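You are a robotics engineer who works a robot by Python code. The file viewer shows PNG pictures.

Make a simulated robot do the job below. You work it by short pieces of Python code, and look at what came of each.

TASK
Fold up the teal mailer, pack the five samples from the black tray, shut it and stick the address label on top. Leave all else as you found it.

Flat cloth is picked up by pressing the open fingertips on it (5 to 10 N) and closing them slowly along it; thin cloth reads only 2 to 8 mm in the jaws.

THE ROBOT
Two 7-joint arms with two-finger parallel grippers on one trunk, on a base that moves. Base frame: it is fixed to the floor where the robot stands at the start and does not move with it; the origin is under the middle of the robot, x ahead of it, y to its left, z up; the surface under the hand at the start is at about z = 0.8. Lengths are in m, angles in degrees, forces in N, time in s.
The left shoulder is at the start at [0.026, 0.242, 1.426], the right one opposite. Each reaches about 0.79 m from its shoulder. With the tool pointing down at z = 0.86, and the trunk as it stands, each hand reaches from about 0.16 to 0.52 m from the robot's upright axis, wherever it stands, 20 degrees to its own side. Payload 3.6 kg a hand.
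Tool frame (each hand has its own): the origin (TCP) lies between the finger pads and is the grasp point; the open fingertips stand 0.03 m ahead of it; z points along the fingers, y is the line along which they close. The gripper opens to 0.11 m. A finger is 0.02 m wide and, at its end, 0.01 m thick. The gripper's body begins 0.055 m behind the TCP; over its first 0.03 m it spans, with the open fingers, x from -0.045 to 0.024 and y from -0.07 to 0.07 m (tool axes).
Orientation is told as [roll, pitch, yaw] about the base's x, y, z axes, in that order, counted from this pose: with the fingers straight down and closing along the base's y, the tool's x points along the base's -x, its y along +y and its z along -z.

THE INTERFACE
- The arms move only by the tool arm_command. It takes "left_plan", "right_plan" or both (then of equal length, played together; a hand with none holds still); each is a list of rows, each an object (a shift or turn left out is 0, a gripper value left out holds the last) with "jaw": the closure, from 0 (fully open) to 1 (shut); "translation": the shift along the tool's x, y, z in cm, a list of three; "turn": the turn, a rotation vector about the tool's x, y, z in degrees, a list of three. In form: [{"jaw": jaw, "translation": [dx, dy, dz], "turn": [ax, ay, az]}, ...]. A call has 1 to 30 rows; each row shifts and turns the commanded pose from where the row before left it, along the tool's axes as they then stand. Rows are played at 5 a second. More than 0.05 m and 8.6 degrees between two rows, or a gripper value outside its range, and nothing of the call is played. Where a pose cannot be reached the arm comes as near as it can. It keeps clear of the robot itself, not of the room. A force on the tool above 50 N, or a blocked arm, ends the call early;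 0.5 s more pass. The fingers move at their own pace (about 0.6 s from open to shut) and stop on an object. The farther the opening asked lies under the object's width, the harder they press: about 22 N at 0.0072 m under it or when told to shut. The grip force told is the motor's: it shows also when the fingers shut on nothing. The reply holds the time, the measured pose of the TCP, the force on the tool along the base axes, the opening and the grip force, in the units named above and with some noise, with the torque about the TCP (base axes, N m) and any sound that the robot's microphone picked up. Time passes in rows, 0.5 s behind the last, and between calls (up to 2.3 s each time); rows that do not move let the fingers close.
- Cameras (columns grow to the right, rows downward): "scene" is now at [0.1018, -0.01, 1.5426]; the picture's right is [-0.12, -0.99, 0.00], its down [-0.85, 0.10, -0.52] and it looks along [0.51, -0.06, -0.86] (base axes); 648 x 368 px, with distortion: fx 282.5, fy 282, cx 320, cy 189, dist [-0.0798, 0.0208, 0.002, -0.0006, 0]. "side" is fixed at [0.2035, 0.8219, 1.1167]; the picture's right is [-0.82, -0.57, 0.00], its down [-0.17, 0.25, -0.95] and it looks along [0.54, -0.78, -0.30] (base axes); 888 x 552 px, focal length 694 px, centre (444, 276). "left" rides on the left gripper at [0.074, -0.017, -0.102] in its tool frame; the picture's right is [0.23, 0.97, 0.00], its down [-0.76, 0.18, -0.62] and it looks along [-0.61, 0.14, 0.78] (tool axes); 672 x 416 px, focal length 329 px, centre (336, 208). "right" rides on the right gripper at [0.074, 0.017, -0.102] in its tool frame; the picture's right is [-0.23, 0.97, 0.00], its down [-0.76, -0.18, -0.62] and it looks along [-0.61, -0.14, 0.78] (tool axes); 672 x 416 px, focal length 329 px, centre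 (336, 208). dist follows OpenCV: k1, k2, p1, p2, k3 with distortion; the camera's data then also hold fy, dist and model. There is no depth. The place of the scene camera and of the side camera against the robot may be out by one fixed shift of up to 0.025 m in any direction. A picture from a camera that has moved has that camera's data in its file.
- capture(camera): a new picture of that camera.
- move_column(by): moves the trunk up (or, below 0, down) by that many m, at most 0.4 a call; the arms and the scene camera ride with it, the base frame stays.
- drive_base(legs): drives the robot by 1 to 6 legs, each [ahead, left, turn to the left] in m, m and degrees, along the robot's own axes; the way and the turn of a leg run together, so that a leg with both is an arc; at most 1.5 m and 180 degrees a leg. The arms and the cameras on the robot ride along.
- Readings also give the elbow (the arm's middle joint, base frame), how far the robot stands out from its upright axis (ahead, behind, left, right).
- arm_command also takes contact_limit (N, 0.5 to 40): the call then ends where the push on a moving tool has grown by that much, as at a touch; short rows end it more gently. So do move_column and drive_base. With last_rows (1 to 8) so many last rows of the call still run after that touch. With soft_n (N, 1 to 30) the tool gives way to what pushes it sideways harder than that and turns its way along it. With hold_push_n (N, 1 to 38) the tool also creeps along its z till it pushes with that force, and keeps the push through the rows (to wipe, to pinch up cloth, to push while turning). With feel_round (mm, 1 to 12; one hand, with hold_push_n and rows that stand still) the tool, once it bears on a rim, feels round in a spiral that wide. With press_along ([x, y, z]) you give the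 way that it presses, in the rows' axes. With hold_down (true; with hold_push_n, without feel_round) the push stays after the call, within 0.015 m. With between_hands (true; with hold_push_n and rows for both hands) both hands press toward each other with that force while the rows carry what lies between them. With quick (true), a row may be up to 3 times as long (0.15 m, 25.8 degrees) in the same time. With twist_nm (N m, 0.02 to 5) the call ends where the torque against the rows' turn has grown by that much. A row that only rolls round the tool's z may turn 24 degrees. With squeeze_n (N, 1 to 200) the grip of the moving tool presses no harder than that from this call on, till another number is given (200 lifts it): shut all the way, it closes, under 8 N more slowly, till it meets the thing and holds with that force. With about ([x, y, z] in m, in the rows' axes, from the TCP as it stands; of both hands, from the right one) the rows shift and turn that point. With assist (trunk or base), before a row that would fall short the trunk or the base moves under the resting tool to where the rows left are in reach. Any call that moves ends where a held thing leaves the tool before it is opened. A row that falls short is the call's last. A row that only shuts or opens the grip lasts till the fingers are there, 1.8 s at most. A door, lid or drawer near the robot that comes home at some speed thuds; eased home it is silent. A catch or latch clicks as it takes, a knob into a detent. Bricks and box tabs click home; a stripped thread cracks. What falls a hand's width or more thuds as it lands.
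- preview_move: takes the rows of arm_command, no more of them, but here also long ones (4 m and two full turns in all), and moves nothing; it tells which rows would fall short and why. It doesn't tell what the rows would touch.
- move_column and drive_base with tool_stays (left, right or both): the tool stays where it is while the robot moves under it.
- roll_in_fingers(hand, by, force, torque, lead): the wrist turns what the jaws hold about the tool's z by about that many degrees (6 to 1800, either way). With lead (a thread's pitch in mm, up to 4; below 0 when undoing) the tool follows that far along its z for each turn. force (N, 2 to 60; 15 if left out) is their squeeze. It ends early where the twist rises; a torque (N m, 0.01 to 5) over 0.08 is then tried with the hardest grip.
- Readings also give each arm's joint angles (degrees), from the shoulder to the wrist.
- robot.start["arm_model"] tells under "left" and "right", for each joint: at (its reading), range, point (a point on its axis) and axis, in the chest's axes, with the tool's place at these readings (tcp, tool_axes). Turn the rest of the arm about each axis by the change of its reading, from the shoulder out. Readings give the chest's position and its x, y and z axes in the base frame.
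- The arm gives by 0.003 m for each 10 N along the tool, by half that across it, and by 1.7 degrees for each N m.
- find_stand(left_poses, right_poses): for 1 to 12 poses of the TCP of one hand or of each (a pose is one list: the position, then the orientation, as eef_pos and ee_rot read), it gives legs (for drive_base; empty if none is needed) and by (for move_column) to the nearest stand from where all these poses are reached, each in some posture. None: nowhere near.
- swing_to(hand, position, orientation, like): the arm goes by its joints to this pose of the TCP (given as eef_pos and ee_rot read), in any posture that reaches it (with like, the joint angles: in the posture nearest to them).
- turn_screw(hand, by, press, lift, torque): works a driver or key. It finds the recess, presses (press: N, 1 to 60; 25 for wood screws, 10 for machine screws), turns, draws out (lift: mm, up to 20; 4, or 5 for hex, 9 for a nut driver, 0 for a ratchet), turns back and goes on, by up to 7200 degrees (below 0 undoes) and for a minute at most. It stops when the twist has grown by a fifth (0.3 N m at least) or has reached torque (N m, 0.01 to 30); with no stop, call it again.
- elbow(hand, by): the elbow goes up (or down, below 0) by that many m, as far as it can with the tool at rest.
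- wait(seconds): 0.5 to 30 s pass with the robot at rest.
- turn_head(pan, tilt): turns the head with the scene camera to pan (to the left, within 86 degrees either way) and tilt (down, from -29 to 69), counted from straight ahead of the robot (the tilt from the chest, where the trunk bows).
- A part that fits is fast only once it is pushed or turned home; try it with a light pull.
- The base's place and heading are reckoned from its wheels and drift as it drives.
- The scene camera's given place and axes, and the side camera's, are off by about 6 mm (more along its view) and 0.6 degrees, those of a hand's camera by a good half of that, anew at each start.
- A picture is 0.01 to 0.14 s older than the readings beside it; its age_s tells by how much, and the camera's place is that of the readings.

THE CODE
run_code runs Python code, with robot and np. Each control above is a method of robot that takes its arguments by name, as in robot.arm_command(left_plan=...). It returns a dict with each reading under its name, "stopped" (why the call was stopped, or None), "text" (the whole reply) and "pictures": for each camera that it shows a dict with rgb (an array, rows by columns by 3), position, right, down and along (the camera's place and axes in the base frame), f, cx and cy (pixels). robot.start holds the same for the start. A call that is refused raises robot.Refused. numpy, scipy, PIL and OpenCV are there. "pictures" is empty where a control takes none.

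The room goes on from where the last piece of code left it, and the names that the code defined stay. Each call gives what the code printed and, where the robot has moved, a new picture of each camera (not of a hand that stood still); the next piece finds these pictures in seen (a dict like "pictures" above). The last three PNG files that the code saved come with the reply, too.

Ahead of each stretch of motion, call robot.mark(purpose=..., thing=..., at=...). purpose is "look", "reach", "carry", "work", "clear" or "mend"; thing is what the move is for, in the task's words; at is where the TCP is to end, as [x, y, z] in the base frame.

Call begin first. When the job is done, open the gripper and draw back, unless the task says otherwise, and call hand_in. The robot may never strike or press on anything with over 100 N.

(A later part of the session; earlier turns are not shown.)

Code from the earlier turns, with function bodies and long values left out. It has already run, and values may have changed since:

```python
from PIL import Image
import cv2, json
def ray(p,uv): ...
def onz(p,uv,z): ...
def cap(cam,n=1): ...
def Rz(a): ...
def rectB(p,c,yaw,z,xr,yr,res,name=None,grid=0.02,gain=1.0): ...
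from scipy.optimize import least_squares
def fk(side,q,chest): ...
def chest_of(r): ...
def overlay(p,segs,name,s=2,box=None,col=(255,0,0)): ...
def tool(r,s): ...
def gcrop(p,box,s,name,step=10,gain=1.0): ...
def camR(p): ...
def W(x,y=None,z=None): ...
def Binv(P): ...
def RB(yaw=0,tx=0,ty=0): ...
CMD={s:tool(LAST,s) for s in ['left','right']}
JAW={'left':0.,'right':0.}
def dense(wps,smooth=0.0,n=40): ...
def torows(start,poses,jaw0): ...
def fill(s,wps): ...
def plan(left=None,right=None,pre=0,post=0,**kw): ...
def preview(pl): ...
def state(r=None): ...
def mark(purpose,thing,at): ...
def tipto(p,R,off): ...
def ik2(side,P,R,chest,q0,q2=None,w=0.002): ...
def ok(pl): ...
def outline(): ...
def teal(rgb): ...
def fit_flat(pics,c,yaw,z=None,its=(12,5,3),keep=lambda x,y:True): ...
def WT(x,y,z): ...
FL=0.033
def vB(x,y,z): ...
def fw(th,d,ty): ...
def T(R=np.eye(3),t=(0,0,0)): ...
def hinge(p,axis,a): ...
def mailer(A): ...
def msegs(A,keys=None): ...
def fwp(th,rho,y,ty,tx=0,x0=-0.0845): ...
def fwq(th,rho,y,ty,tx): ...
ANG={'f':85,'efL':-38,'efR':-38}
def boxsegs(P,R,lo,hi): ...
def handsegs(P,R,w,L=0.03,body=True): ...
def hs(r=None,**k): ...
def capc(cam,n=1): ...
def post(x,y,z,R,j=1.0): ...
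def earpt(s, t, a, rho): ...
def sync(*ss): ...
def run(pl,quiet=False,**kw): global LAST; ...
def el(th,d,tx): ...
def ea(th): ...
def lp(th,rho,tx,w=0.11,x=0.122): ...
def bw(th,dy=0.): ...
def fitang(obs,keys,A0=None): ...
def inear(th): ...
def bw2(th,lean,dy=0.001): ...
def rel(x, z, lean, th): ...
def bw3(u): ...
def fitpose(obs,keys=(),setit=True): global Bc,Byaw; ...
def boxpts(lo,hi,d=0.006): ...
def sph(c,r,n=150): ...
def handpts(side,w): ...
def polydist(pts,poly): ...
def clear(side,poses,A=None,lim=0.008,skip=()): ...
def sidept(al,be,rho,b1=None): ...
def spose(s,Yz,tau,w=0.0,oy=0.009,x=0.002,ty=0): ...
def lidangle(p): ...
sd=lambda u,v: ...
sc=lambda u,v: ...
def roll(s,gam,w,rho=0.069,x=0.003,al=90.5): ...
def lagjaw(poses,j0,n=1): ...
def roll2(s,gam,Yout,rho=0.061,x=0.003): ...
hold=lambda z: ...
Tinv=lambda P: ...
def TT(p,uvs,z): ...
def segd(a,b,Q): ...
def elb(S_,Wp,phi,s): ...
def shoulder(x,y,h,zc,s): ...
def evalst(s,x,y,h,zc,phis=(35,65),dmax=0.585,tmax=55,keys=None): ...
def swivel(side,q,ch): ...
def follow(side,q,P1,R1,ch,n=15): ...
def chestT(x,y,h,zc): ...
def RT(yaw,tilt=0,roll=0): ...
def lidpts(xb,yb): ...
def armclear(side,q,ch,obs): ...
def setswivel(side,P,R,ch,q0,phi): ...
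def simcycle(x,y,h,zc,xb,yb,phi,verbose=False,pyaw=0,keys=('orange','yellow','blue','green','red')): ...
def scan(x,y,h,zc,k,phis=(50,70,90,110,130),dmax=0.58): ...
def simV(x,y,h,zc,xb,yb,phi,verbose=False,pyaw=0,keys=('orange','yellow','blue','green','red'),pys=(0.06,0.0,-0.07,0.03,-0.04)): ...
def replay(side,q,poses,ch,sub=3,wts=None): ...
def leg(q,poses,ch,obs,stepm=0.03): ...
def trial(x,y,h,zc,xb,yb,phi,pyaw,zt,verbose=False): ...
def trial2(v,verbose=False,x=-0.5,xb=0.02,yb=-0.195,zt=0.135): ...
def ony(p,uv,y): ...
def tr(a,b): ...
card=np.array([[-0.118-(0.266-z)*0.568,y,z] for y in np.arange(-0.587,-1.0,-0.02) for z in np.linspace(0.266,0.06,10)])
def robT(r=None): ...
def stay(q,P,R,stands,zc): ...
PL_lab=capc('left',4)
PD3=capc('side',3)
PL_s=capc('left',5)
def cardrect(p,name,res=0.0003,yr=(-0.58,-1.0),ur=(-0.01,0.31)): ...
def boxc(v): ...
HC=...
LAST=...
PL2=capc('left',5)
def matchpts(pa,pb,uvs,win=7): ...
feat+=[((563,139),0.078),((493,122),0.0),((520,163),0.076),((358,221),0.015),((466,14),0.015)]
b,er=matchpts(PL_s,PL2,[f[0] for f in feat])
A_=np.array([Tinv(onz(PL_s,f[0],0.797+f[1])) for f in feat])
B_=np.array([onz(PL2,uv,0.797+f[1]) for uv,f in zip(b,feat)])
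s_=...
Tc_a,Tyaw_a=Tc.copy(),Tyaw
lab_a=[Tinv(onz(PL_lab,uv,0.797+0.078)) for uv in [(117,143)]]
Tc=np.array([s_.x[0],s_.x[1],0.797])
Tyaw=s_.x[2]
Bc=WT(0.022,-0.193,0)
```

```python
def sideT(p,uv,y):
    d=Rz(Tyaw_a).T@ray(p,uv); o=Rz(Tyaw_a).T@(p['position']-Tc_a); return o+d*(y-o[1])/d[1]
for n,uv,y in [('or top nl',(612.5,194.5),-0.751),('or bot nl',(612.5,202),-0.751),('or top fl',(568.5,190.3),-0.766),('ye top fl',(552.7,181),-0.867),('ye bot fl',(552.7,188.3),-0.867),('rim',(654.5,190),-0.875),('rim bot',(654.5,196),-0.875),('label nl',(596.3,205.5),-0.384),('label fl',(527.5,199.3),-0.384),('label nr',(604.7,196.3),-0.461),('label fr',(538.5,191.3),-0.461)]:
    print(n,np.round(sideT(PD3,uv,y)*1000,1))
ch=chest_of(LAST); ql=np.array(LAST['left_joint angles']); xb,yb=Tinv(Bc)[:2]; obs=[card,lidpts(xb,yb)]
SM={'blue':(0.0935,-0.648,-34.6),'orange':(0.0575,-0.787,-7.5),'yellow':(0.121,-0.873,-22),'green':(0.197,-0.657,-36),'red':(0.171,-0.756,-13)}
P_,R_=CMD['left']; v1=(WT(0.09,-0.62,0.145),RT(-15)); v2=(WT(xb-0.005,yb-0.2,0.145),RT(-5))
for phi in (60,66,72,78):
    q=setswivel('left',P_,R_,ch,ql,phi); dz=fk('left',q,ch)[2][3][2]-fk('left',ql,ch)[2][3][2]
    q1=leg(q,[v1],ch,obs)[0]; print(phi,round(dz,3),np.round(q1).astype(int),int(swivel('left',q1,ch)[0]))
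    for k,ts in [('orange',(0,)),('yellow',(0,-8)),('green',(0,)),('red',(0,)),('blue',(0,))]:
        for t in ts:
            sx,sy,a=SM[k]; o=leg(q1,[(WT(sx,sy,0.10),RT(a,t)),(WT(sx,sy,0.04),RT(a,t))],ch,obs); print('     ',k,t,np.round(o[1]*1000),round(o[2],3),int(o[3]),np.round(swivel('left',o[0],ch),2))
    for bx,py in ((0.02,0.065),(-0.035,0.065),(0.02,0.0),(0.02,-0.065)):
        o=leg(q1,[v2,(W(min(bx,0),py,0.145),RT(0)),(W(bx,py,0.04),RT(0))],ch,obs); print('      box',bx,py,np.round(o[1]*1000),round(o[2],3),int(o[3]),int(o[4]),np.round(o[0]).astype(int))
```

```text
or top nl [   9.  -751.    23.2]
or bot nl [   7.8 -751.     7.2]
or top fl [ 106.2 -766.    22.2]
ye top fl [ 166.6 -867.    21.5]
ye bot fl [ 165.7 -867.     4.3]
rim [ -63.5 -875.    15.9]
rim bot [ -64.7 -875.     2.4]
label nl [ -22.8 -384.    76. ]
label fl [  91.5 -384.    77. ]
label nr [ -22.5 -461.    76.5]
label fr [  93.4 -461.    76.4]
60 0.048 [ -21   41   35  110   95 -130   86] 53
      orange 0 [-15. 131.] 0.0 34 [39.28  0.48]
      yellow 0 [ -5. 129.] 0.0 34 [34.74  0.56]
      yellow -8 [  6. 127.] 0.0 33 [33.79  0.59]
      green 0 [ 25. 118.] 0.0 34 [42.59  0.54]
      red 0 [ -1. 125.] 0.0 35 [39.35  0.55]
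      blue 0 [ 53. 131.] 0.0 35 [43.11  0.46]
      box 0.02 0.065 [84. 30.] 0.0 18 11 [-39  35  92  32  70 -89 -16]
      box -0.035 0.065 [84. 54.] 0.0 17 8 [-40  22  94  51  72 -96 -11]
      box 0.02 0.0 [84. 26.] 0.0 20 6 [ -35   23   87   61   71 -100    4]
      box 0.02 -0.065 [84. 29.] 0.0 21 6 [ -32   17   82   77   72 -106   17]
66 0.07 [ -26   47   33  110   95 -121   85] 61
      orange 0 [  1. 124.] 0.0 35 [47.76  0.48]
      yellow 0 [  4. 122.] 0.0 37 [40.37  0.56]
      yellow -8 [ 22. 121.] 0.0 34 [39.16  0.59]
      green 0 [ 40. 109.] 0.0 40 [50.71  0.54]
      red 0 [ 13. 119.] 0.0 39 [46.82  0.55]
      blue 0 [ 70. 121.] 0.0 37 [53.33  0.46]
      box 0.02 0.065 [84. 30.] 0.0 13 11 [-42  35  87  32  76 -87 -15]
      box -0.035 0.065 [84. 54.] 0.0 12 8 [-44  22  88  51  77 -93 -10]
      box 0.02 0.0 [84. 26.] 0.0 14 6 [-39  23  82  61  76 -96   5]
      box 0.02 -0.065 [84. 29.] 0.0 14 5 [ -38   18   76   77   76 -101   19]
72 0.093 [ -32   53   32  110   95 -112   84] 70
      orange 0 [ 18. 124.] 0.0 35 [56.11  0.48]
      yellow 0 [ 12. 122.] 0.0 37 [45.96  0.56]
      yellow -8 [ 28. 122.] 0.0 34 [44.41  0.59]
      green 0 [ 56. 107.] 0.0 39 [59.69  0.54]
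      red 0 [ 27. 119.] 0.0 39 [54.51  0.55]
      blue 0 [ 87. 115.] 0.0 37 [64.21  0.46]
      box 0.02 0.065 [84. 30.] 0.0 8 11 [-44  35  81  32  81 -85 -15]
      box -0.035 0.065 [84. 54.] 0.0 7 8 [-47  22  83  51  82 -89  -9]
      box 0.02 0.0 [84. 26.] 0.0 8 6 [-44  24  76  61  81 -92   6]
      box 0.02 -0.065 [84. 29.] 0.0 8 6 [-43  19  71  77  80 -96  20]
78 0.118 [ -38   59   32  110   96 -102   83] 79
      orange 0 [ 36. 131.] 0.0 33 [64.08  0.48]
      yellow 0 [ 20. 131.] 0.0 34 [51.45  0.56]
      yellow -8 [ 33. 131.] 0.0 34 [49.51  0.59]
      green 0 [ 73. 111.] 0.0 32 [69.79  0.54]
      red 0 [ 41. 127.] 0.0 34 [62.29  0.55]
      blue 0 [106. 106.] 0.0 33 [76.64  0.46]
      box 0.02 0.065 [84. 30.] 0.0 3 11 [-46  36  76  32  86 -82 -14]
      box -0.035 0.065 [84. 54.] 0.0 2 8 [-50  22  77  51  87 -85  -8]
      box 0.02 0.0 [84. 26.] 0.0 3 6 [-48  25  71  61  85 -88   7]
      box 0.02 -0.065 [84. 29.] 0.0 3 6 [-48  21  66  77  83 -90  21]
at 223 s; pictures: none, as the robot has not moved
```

```python
mark('reach','blue sample (hose clips)',WT(0.0935,-0.648,0.041))
r=robot.elbow(hand='left',by=0.10); LAST=r; sync(); state()
ch=chest_of(LAST); ql=np.array(LAST['left_joint angles']); print(swivel('left',ql,ch))
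SW={'blue':0.054,'orange':0.055,'yellow':0.050,'green':0.074,'red':0.060}
jw=lambda w:1-w/0.11
def check(rows):
    q,c,em,mg,rate=leg(np.array(LAST['left_joint angles']),[(p[0],p[1]) for p in rows],chest_of(LAST),obs)
    print(len(rows),'rows; end',np.round(q).astype(int),'card/lid',np.round(c*1000),'err',round(em,4),'margin',int(mg),'rate',int(rate)); return c[0]>0.015 and c[1]>0.008 and em<0.002
def fromp(p,wps,**kw):
    sav=CMD['left'],JAW['left']; CMD['left']=(p[0],p[1]); JAW['left']=p[2]
    out=plan(left=wps,**kw)['left']; CMD['left'],JAW['left']=sav; return out
def cur(): return (CMD['left'][0],CMD['left'][1],JAW['left'])
def grasp(k,t=0,z=0.041,extra=0.018):
    sx,sy,a=SM[k]; R=RT(a,t); return (tipto(WT(sx,sy,z-FL),R,[0,0,FL]),R,jw(SW[k]+extra))
def up(p,h,j=None): return (p[0]+[0,0,h],p[1],p[2] if j is None else j)
V1=lambda j:(WT(0.085,-0.60,0.145),RT(-15),j); V2=lambda j:(WT(xb-0.005,yb-0.2,0.148),RT(-3),j)
g=grasp('blue'); ra=fromp(cur(),[up(g,0.06),g],step=0.035)
g1=(g[0],g[1],1.0); above=(W(0.005,0.067,0.135),RB(0),1.0)
rb=fromp(g1,[up(g1,0.06),V1(1.0),V2(1.0),(W(-0.005,0.0,0.148),RB(0),1.0),above],step=0.042)
print(check(ra+rb))
```

```text
t 224.2 stopped: None chest [0.2028, -0.5557, 1.2996]
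 left  B=[  29.  -434.6  204.5] rpy=[-0.5 -4.6 -9.3] F=[-0.4 -0.3  0.1] M=[ 0.02  0.03 -0.02] w=0.0882 g=0.0 err=[0. 0. 0.] q=[ -43   55   43  126  100 -115  103]
 right B=[-591.1 -757.6  192.5] rpy=[ -0.6   0.6 -65.5] F=[-0.3  0.3 -0.1] M=[ 0.02 -0.03  0.  ] w=0.0331 g=0.1 err=[0. 0. 0.] q=[  63   55  -86  140   98 -110  120]
(np.float64(74.05038349286754), np.float64(0.3241270852613335))
24 rows; end [ -58   26   85   60   95 -101    5] card/lid [63. 51.] err 0.0001 margin 5 rate 5
True
at 224 s; pictures: scene, side
```

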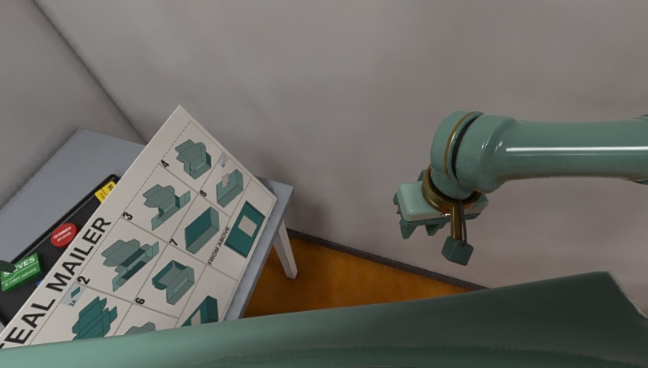

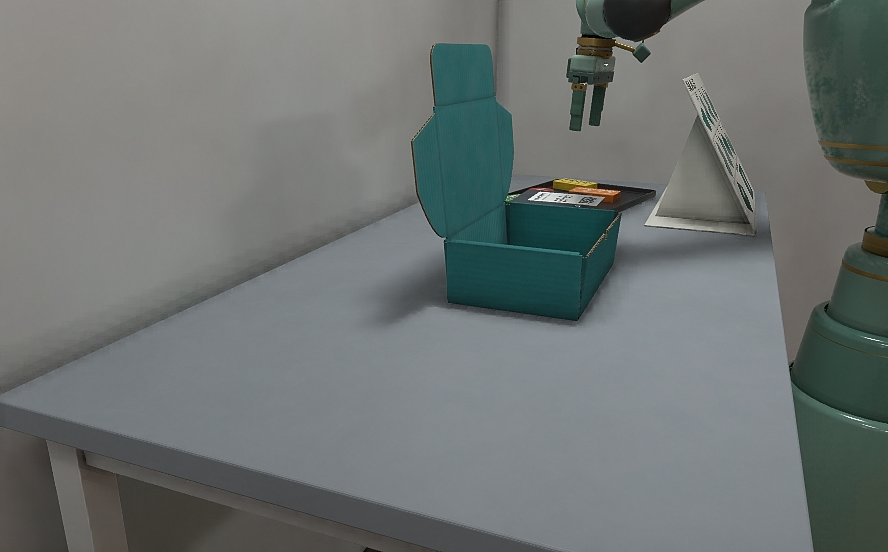

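```python
mark('reach','blue sample (hose clips)',g[0])
r=run({'left':ra+[g1]},squeeze_n=12)
PLb=capc('left',1)
if not r['stopped'] and abs(r['left_grip_width']-SW['blue'])<0.006:
    mark('carry','blue sample into the mailer',W(0.015,0.067,0.04))
    r=run({'left':rb})
Image.fromarray(PLb['rgb']).save('a.png')
```

```text
t 227.2 stopped: None chest [0.2038, -0.5569, 1.3014]
 left  B=[  70.1 -453.4   40.4] rpy=[ -0.1  -0.1 -34.9] F=[ 0.   0.  -0.5] M=[-0.03  0.03  0.03] w=0.0538 g=10.4 err=[ 0.2  1.9 -0.6] q=[-17  48  12  93  79 -95  53]
 right B=[-591.1 -757.5  192.4] rpy=[ -0.6   0.6 -65.5] F=[-0.2  1.  -0.4] M=[ 0.02 -0.05  0.03] w=0.0331 g=0.1 err=[ 0.   0.1 -0.1] q=[  62   55  -86  140   97 -110  120]
  > left joints allow a turn about the tool's z of: [230.0, -250.0]
t 231.1 stopped: None chest [0.2037, -0.5567, 1.3009]
 left  B=[  4.3  68.7 135.2] rpy=[-0.1 -0.1  0.1] F=[ 0.5 -0.5 -0.3] M=[-0.   -0.01  0.01] w=0.0536 g=11.0 err=[-0.7  1.7  0.2] q=[ -52   26   92   59   89 -107    4]
 right B=[-591.2 -757.3  192.4] rpy=[ -0.6   0.6 -65.5] F=[ 0.6 -0.6  0.4] M=[-0.01  0.02  0.05] w=0.0331 g=0.0 err=[-0.   0.3 -0.1] q=[  62   55  -86  140   98 -110  120]
  > left joints allow a turn about the tool's z of: [170.0, -170.0]
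at 231 s; pictures: scene, left, side, a.png
```

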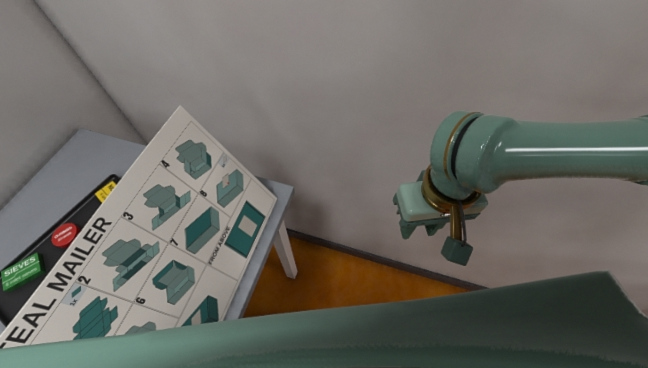

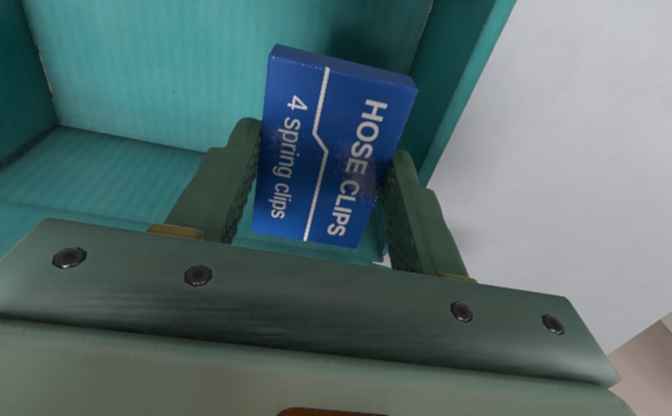

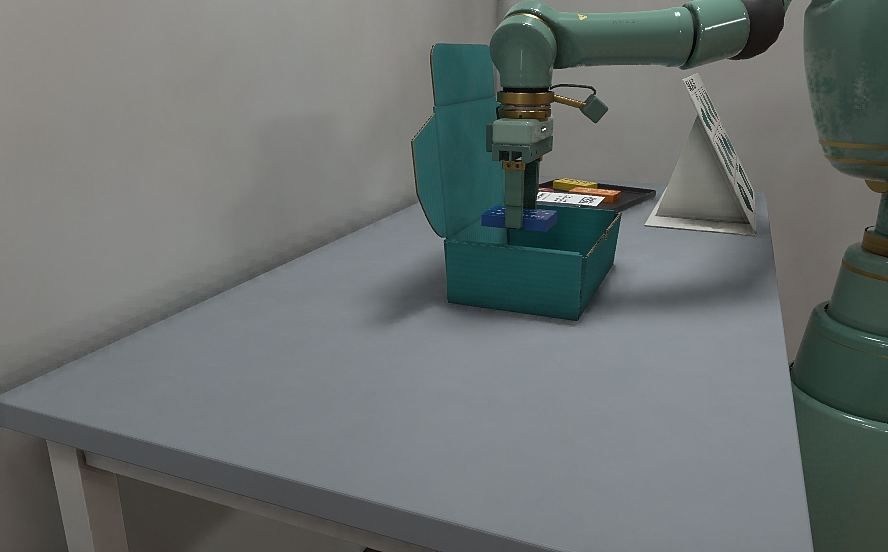

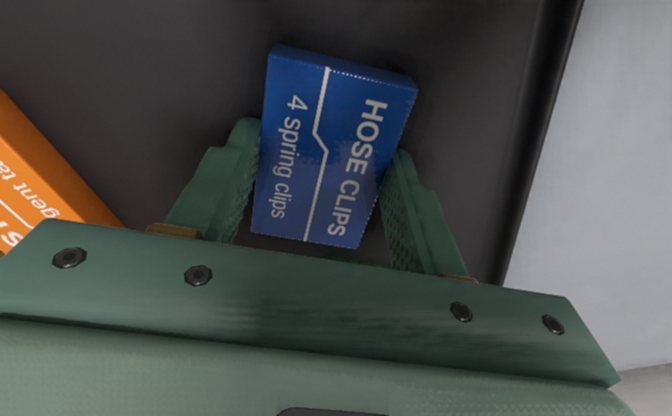

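```python
pl_=capc('left',2)
overlay(pl_,msegs(ANG,['floor','b','iL','iR']),'b.png',s=2,box=(0,0,672,300))
print([np.round(Binv(onz(pl_,uv,0.797+0.003))*1000,1) for uv in [(57,125),(205,152),(429,15)]])
print('orange edge',[np.round(Tinv(onz(PLb,uv,0.797+0.0225))*1000,1) for uv in [(0,118),(85,222)]])
ch=chest_of(LAST); ql=np.array(LAST['left_joint angles']); print(swivel('left',ql,ch))
q=leg(ql,[(W(-0.005,0,0.148),RB(0)),V2(1)[:2],V1(1)[:2]],ch,obs)[0]; print(np.round(q),swivel('left',q,ch))
go=grasp('orange')
for name,vias in [('direct',[]),('far',[(WT(0.17,-0.62,0.145),RT(-15)),(WT(0.13,-0.75,0.12),RT(-10))]),('low far',[(WT(0.15,-0.62,0.08),RT(-15)),(WT(0.13,-0.76,0.08),RT(-10))]),('high',[(WT(0.07,-0.64,0.25),RT(-15)),(WT(0.06,-0.78,0.22),RT(-10))]),('near',[(WT(0.03,-0.64,0.16),RT(-15))])]:
    o=leg(q,vias+[up(go,0.06)[:2],go[:2]],ch,obs); print(name,np.round(o[1]*1000),np.round(swivel('left',o[0],ch),2))
```

```text
[array([  82.6, -121.5,    3. ]), array([ 81. , -14.2,   3. ]), array([-47.8, 121.1,   3. ])]
orange edge [array([  29. , -750.2,   22.5]), array([  79.6, -762.4,   22.5])]
(np.float64(58.948267844417586), np.float64(0.5519799223510795))
[ -29.   44.   38.  112.   95. -122.   83.] (np.float64(61.173553533656126), np.float64(0.3861117922469905))
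direct [ -1. 124.] [47.01  0.48]
far [  0. 104.] [47.37  0.48]
low far [-15. 105.] [39.1   0.48]
high [ 40. 129.] [65.82  0.48]
near [  2. 132.] [48.49  0.48]
at 231 s; pictures: b.png
```

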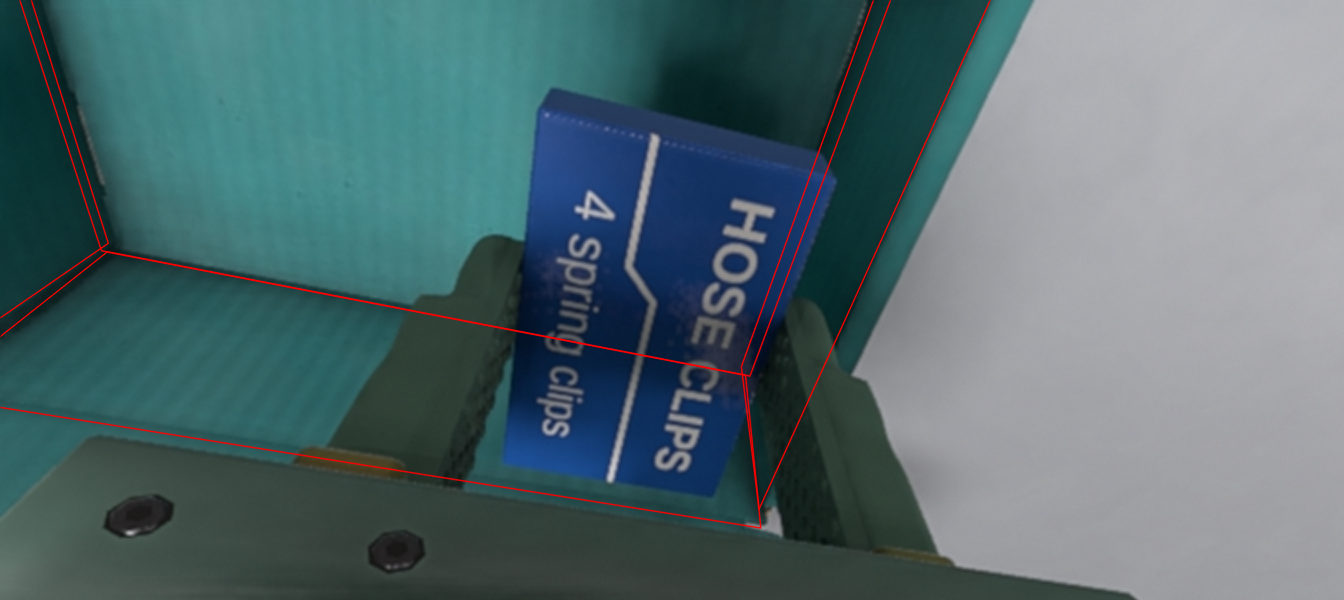

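```python
def putrows(k,x,y,z,R=None,side=0.007):
    R=RB(0) if R is None else R
    p=(tipto(W(x,y,z-FL),R,[0,0,FL]),R,1.0); rows=fromp(cur(),[up(p,0.07),p],step=0.035)
    return rows,(p[0],p[1],jw(SW[k]+side))
rows,op=putrows('blue',0.015,0.0655,0.0385)
go=grasp('orange'); j=go[2]
back=fromp(op,[up(op,0.075),(W(0.0,0.04,0.145),RB(0),op[2]),(WT(xb-0.005,yb-0.2,0.165),RT(-3),j),(WT(0.07,-0.62,0.225),RT(-10),j),(WT(0.06,-0.775,0.205),RT(-8),j),up(go,0.075)],step=0.045)
if check(rows+back+[go]):
    mark('carry','blue sample into the mailer',op[0])
    r=run({'left':rows})
    if not r['stopped']:
        mark('reach','orange sample (test tabs)',go[0])
        r=run({'left':[op]+back}); print(swivel('left',np.array(r['left_joint angles']),chest_of(r)))
```

```text
26 rows; end [-64 145 -10  95 110  -4  96] card/lid [68. 35.] err 0.0966 margin 2 rate 24
at 231 s; pictures: none, as the robot has not moved
```

```python
back=fromp(op,[up(op,0.075),(W(0.0,0.04,0.143),RB(0),op[2]),V2(j),V1(j),(WT(0.065,-0.76,0.14),RT(-8),j),up(go,0.085)],step=0.045)
if check(rows+back):
    mark('carry','blue sample into the mailer',op[0])
    r=run({'left':rows})
    if not r['stopped']:
        mark('reach','orange sample (test tabs)',go[0])
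        r=run({'left':[op]+back}); print(swivel('left',np.array(r['left_joint angles']),chest_of(r)))
```

```text
24 rows; end [  10   46   -5   99   90 -124  111] card/lid [34. 35.] err 0.0002 margin 15 rate 8
t 232.4 stopped: None chest [0.2034, -0.5573, 1.301]
 left  B=[13.2 65.9 38.9] rpy=[-0.1 -0.1  0.1] F=[-0.2 -0.3  6.1] M=[-0.09  0.05  0.01] w=0.0541 g=10.1 err=[-1.8  0.4  0.4] q=[-42  35  86  31  77 -86 -16]
 right B=[-591.9 -756.5  191.9] rpy=[ -0.6   0.6 -65.5] F=[-0.4 -0.   0.1] M=[-0.01  0.02 -0.01] w=0.0331 g=0.0 err=[-0.8  1.1 -0.6] q=[  62   55  -86  140   98 -110  120]
  > left joints allow a turn about the tool's z of: [150.0, -190.0]
t 237.3 stopped: None chest [0.2034, -0.5577, 1.3007]
 left  B=[  30.5 -591.1  125.9] rpy=[ 0.3  0.  -7.8] F=[0.5 0.3 0.7] M=[0.   0.01 0.02] w=0.0728 g=0.1 err=[-3.   3.  -0.1] q=[  10   46   -5  100   90 -124  110]
 right B=[-591.3 -757.6  191.7] rpy=[ -0.6   0.6 -65.5] F=[-0.5 -0.8 -0.3] M=[ 0.   -0.02  0.01] w=0.0331 g=0.0 err=[-0.2 -0.  -0.8] q=[  62   55  -86  140   98 -110  120]
  > left joints allow a turn about the tool's z of: [280.0, -60.0]
(np.float64(53.188808370155954), np.float64(0.4318328202279739))
at 237 s; pictures: scene, left, side
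```

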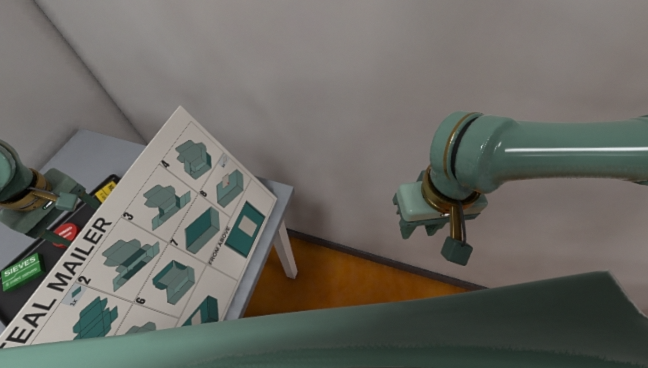

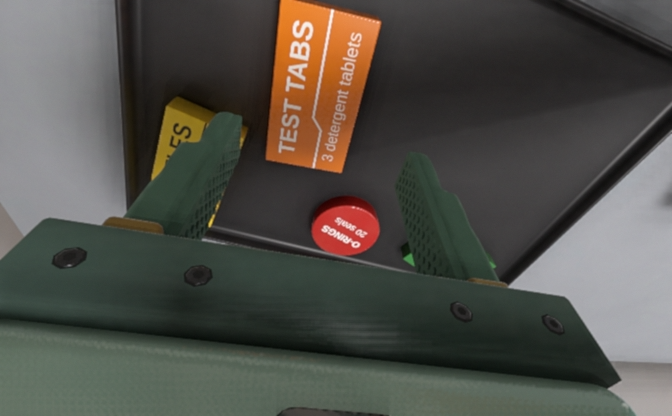

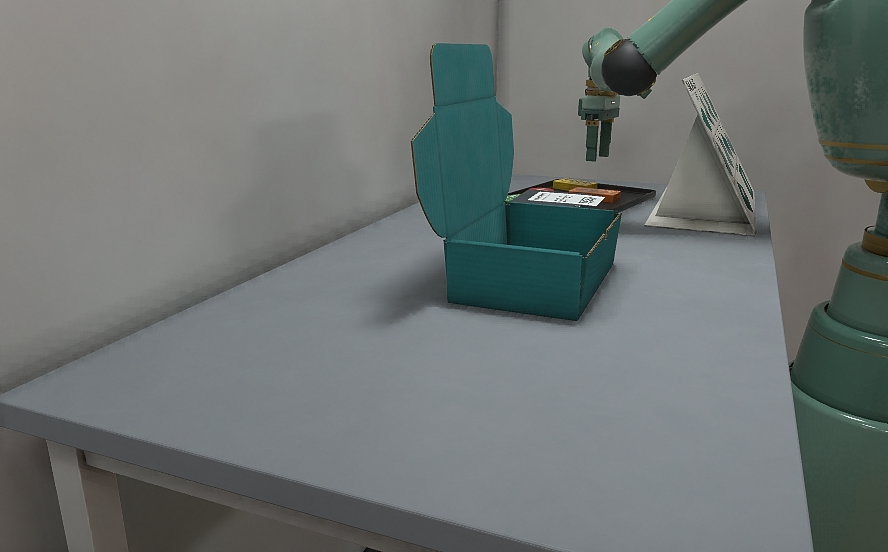

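```python
sync('left'); PLo=capc('left',3)
rectB(PLo,Tc,Tyaw,0.797+0.0225,(-0.02,0.23),(-0.93,-0.68),0.00025,'a.png',grid=0.02,gain=1.2)
def blob(p,test,z):
    hsv=cv2.cvtColor(p['rgb'],cv2.COLOR_RGB2HSV).astype(int); m=test(hsv[...,0],hsv[...,1],hsv[...,2]).astype(np.uint8)
    m=cv2.morphologyEx(m,cv2.MORPH_CLOSE,np.ones((5,5),np.uint8)); cs,_=cv2.findContours(m,cv2.RETR_EXTERNAL,cv2.CHAIN_APPROX_NONE); c=max(cs,key=cv2.contourArea)[:,0]
    return np.array([Tinv(onz(p,uv,0.797+z))[:2] for uv in c[::2]])
Q=blob(PLo,lambda h,s,v:(h>6)&(h<19)&(s>130)&(v>110),0.0225); print(cv2.minAreaRect((Q*1000).astype(np.float32)))
Q=blob(PLo,lambda h,s,v:((h<5)|(h>172))&(s>130)&(v>140),0.0225); print(cv2.fitEllipse((Q*1000).astype(np.float32)))
ch=chest_of(LAST); ql=np.array(LAST['left_joint angles'])
for phi in (60,64,68):
    q=setswivel('left',*CMD['left'],ch,ql,phi); dz=fk('left',q,ch)[2][3][2]-fk('left',ql,ch)[2][3][2]
    o=leg(q,[go[:2]],ch,obs); o2=leg(o[0],[up(go,0.06)[:2],V1(1)[:2]],ch,obs); o3=leg(o2[0],[V2(1)[:2],(W(0,0,0.14),RB(0))],ch,obs)
    print(phi,round(dz,3),np.round(o[1]*1000),int(swivel('left',o2[0],ch)[0]),np.round(o3[0]),int(o3[3]))
```

```text
((56.86701965332031, -789.9734497070312), (55.28541564941406, 101.84730529785156), 83.31373596191406)
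((167.7218780517578, -758.8547973632812), (54.80919647216797, 55.343360900878906), 28.393028259277344)
60 0.019 [ 14. 158.] 72 [ -58.   19.   81.   81.   96. -105.   21.] 7
64 0.031 [ 23. 154.] 78 [ -61.   19.   78.   81.   98. -100.   20.] 3
68 0.043 [ 32. 152.] 84 [-63.  20.  77.  81.  99. -99.  20.] 2
at 237 s; pictures: a.png
```

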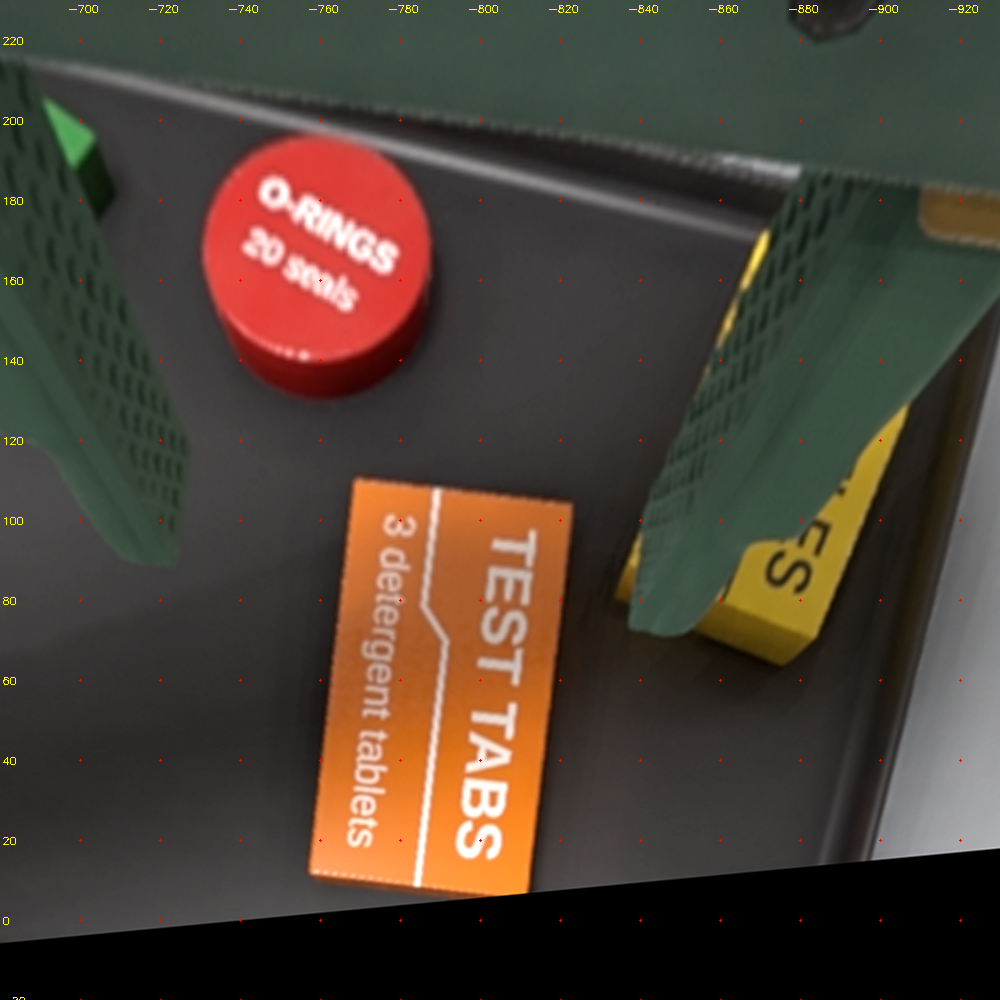

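```python
SM['orange']=(0.059,-0.790,-6.7); SM['red']=(0.168,-0.759,-13); SW['red']=0.056
g=grasp('orange'); mark('reach','orange sample (test tabs)',g[0])
r=robot.elbow(hand='left',by=0.031); LAST=r; sync('left'); print(swivel('left',np.array(r['left_joint angles']),chest_of(r)))
def cycle(k,g,ra,put,name):
    g1=(g[0],g[1],1.0)
    rb=fromp(g1,[up(g1,0.045),(WT(0.088,-0.60,0.14),RT(-12),1.0),V2(1.0),(put[0]+vB(-0.012,-0.02,0)+[0,0,0.145-Tinv(put[0])[2]],put[1],1.0),up(put,0.055),put],step=0.042)
    if not check(ra+rb): return False
    mark('reach',name,g[0]); r=run({'left':ra+[g1]},squeeze_n=12)
    if r['stopped'] or abs(r['left_grip_width']-SW[k])>0.006: return False
    mark('carry',name+' into the mailer',put[0]); r=run({'left':rb}); return not r['stopped']
put=(W(0.012,-0.004,0.0395),RB(0),1.0)
ra=fromp(cur(),[up(g,0.05),g],step=0.035)
g1=(g[0],g[1],1.0)
rb=fromp(g1,[up(g1,0.045),(WT(0.088,-0.60,0.14),RT(-12),1.0),V2(1.0),(W(0.0,-0.024,0.145),RB(0),1.0),up(put,0.055),put],step=0.042)
if check(ra+rb):
    r=run({'left':ra+[g1]},squeeze_n=12)
    if not r['stopped'] and abs(r['left_grip_width']-SW['orange'])<0.006:
        mark('carry','orange sample into the mailer',put[0]); r=run({'left':rb})
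```

```text
(np.float64(63.603723162525675), np.float64(0.4311083449285254))
23 rows; end [-49  23  71  64  85 -88   8] card/lid [21. 34.] err 0.0002 margin 2 rate 7
t 240.3 stopped: None chest [0.203, -0.5576, 1.2992]
 left  B=[  36.2 -598.1   41.7] rpy=[-0.3  0.4 -6.8] F=[-0.8  0.4  0.2] M=[ 0.03 -0.01  0.  ] w=0.0549 g=11.2 err=[ 1.2 -1.   0.7] q=[  12   44  -16   85   77 -101   97]
 right B=[-591.3 -757.8  191.6] rpy=[ -0.6   0.6 -65.5] F=[-0.5  0.8 -0.1] M=[ 0.   -0.02  0.  ] w=0.0331 g=0.1 err=[-0.1 -0.2 -0.9] q=[  62   55  -86  140   98 -110  120]
  > left joints allow a turn about the tool's z of: [270.0, -190.0]
t 244.5 stopped: None chest [0.2019, -0.5572, 1.3011]
 left  B=[10.9 -4.8 39.1] rpy=[-0.2  0.   0.3] F=[-1.1  0.5  8.1] M=[-0.04  0.02  0.03] w=0.0544 g=10.9 err=[-1.1 -0.8 -0.4] q=[-41  22  80  62  77 -95   6]
 right B=[-591.7 -757.1  192. ] rpy=[ -0.5   0.6 -65.5] F=[-1.   0.6  0.6] M=[ 0.02 -0.01 -0.01] w=0.0331 g=0.1 err=[-0.6  0.5 -0.5] q=[  62   55  -86  140   97 -109  120]
  > left joints allow a turn about the tool's z of: [180.0, -210.0]
at 245 s; pictures: scene, left, side
```

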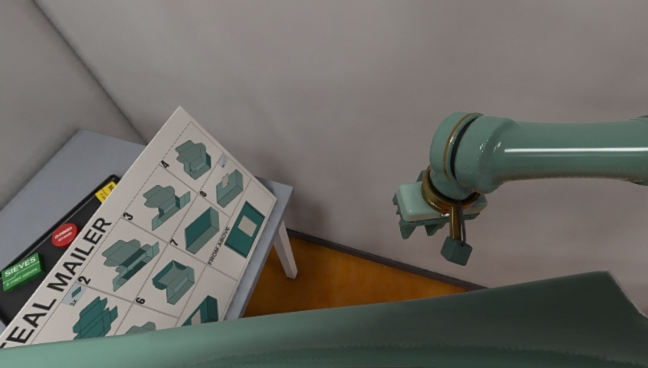

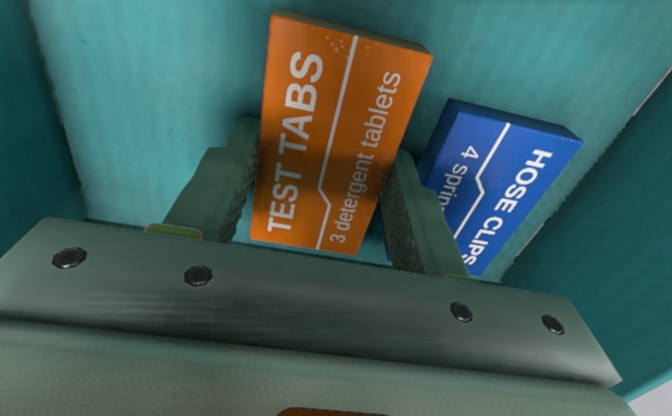

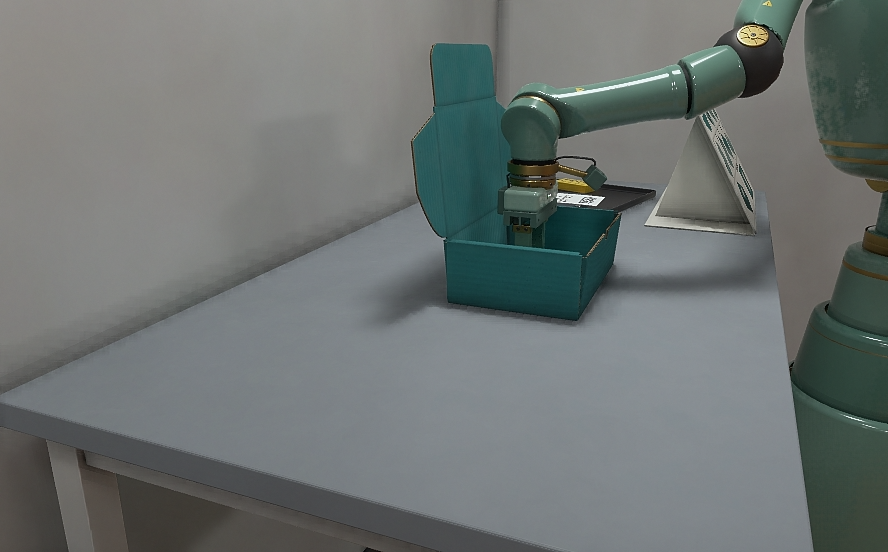

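```python
op=(put[0],put[1],jw(SW['orange']+0.006))
SM['yellow']=(0.1215,-0.8775,-22); gy=grasp('yellow',-8,extra=0.012); j=gy[2]
hov=(gy[0]+[0,0,0.05],gy[1],j)
back=fromp(op,[up(op,0.075),(W(0.0,-0.03,0.143),RB(0),op[2]),V2(j),V1(j),(WT(0.11,-0.80,0.135),RT(-20,-5),j),hov],step=0.045)
if check(back+[gy]):
    mark('reach','yellow sample (nozzles)',gy[0])
    r=run({'left':[op]+back}); print(swivel('left',np.array(r['left_joint angles']),chest_of(r)))
```

```text
21 rows; end [ 49  29 -20  30  70 -99  56] card/lid [27. 35.] err 0.0002 margin 14 rate 10
t 249.9 stopped: None chest [0.2039, -0.5567, 1.3029]
 left  B=[ 106.6 -685.8   91.6] rpy=[ -0.3   7.9 -21.8] F=[ 0.6  0.1 -0.1] M=[-0.02 -0.   -0.03] w=0.0618 g=0.1 err=[5.2 0.8 0.9] q=[  45   33  -16   46   76 -114   69]
 right B=[-589.9 -756.4  192.6] rpy=[ -0.6   0.6 -65.5] F=[-0.8 -0.9  1.2] M=[-0.01 -0.03 -0.01] w=0.0331 g=0.1 err=[1.2 1.2 0.1] q=[  62   55  -86  140   97 -109  120]
  > left joints allow a turn about the tool's z of: [240.0, -110.0]
(np.float64(37.894667444013564), np.float64(0.5757433131073367))
at 250 s; pictures: scene, left, side
```

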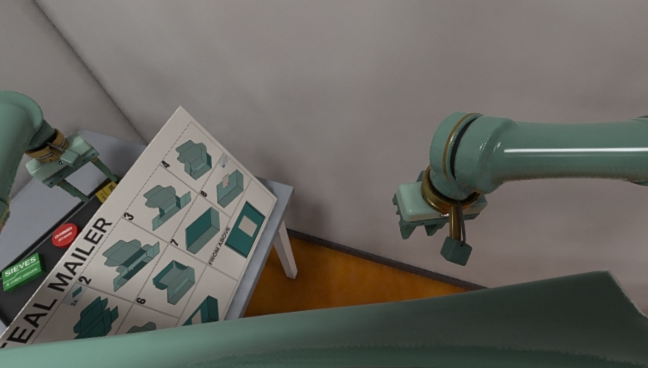

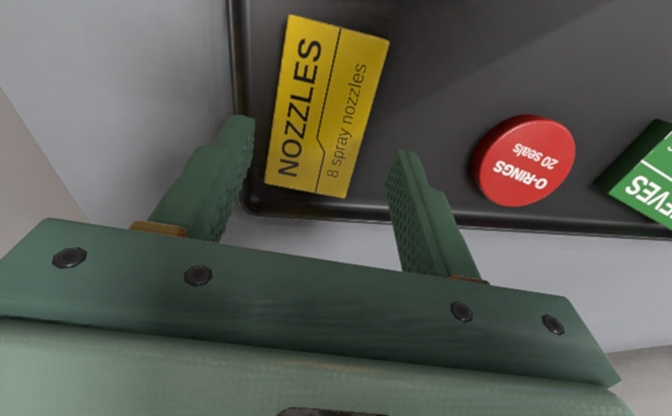

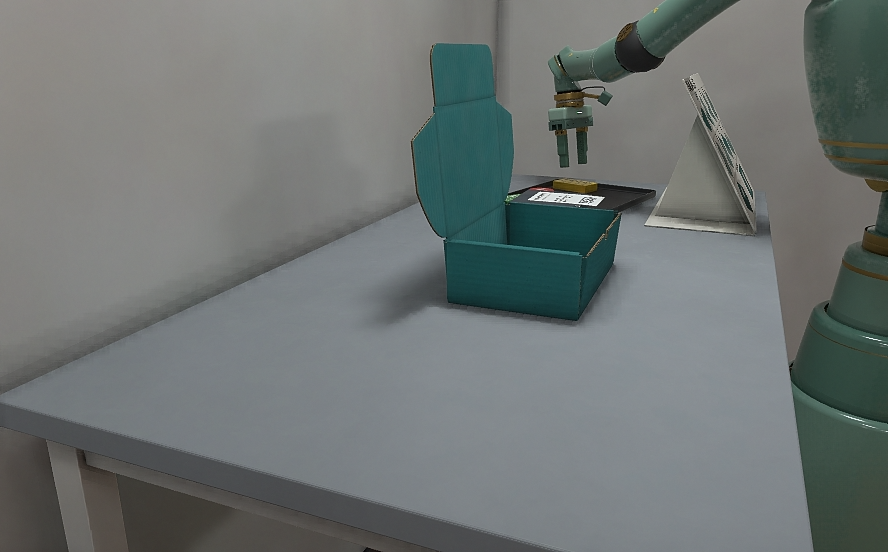

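```python
raw=cap('left',1); P,R=tool(LAST,'left'); print('camera now minus readings',np.round((raw['position']-(P+R@np.array([0.074,-0.017,-0.102])))*1000,1))
PLy=capc('left',3)
rectB(PLy,Tc,Tyaw,0.797+0.0222,(0.04,0.26),(-0.96,-0.66),0.00025,'a.png',grid=0.02,gain=1.4)
rectB(PLy,Tc,Tyaw,0.797+0.016,(0.04,0.22),(-0.96,-0.82),0.0002,'b.png',grid=0.01,gain=2.5)
Q=blob(PLy,lambda h,s,v:(h>18)&(h<32)&(s>130)&(v>110),0.0222); print(cv2.minAreaRect((Q*1000).astype(np.float32)))
```

```text
camera now minus readings [ 0.5 -1.6  0.2]
((122.40010833740234, -878.1401977539062), (49.58985900878906, 89.57555389404297), 68.01830291748047)
at 250 s; pictures: a.png, b.png
```

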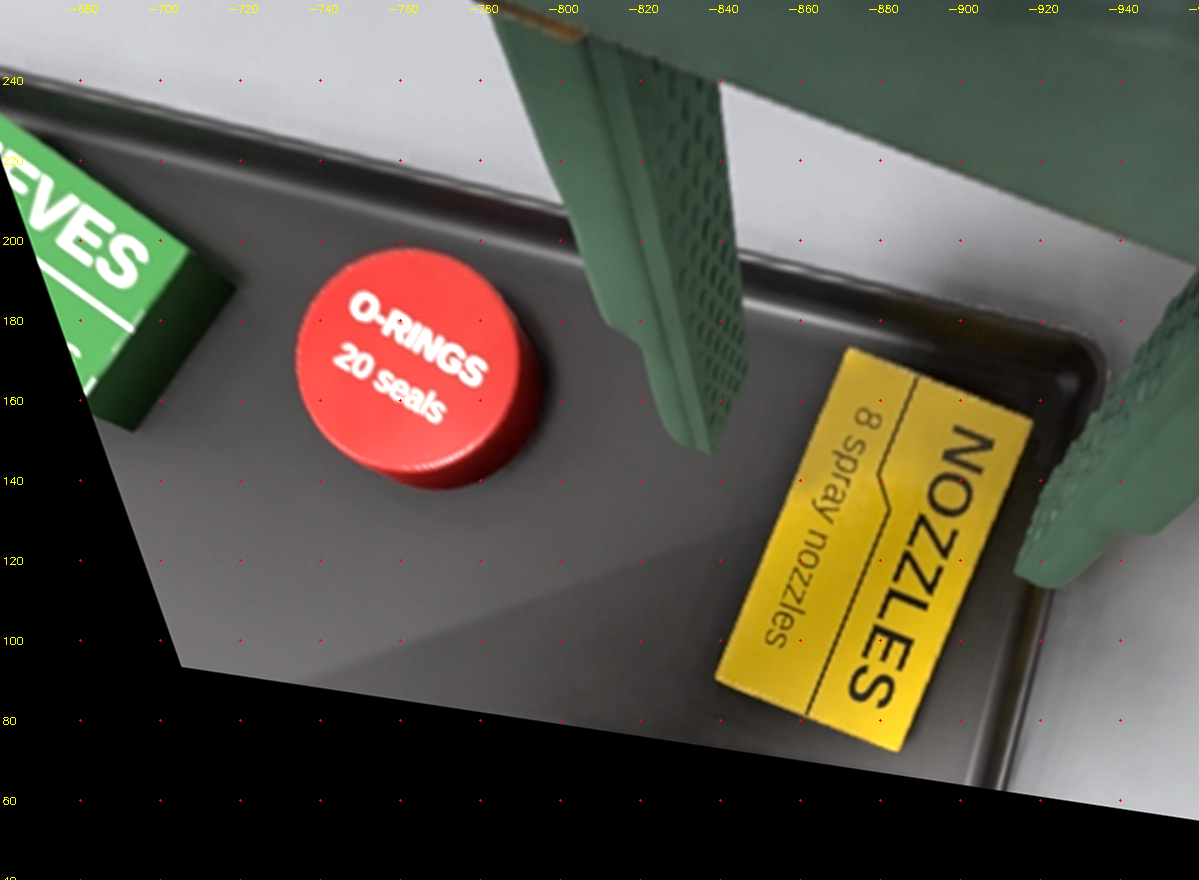

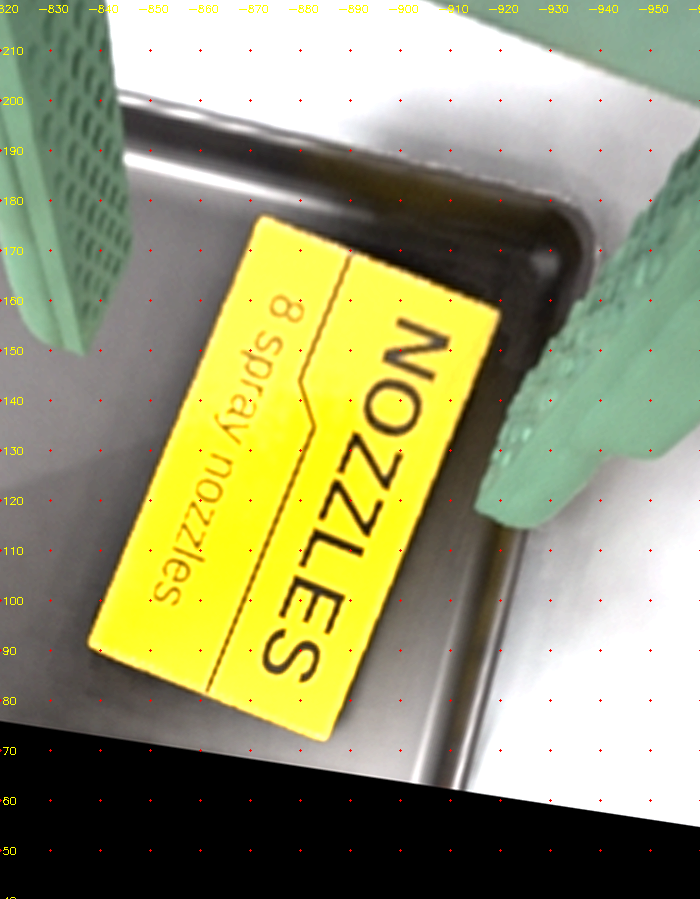

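```python
sync('left')
c=np.array([0.1224,-0.878])+(Rz(-22)@np.array([-0.008,0.002,0]))[:2]; SM['yellow']=(c[0],c[1],-22)
g=grasp('yellow',-8,z=0.042,extra=0.012); g1=(g[0],g[1],1.0)
Rp=RB(0,0,8); put=(tipto(W(-0.002,-0.072,0.008),Rp,[0,0,FL]),Rp,1.0)
ra=fromp(cur(),[g],step=0.02)
rb=fromp(g1,[up(g1,0.055),(WT(0.115,-0.78,0.125),RT(-20,-6),1.0),(WT(0.088,-0.60,0.142),RT(-12,-3),1.0),V2(1.0),(W(-0.008,-0.09,0.147),RB(0,0,5),1.0),up(put,0.055),put],step=0.042)
if check(ra+rb):
    mark('reach','yellow sample (nozzles)',g[0]); r=run({'left':ra+[g1]},squeeze_n=12)
    if not r['stopped'] and abs(r['left_grip_width']-SW['yellow'])<0.006:
        mark('carry','yellow sample into the mailer',put[0]); r=run({'left':rb})
```

```text
24 rows; end [ -41   20   71   76   82 -107   26] card/lid [23. 23.] err 0.0002 margin 11 rate 7
t 252.3 stopped: None chest [0.2039, -0.5568, 1.3029]
 left  B=[  92.9 -682.3   39.8] rpy=[ -0.    8.2 -22.4] F=[-0.7  0.2 -0.2] M=[ 0.01  0.01 -0.01] w=0.0489 g=10.7 err=[-2.7 -0.1 -1.9] q=[  45   30  -18   36   70 -102   60]
 right B=[-590.  -756.4  192.5] rpy=[ -0.6   0.6 -65.5] F=[0.7 0.4 0.4] M=[-0.03 -0.01  0.03] w=0.0331 g=0.1 err=[1.1 1.2 0. ] q=[  62   55  -86  140   97 -109  120]
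  > left joints allow a turn about the tool's z of: [230.0, -110.0]
t 256.8 stopped: None chest [0.2037, -0.5564, 1.3032]
 left  B=[  2.6 -73.8  42. ] rpy=[-0.   8.  -0.3] F=[ 0.4 -0.1 -0.6] M=[-0.03 -0.01 -0.02] w=0.0487 g=10.4 err=[-0.  -1.8  1.3] q=[ -39   19   73   76   81 -110   26]
 right B=[-590.  -756.1  192.7] rpy=[ -0.6   0.6 -65.5] F=[ 0.1 -0.1 -0.7] M=[ 0.02 -0.   -0.02] w=0.0331 g=0.0 err=[1.1 1.5 0.2] q=[  62   55  -86  140   97 -109  120]
  > left joints allow a turn about the tool's z of: [190.0, -220.0]
at 257 s; pictures: scene, left, side
```

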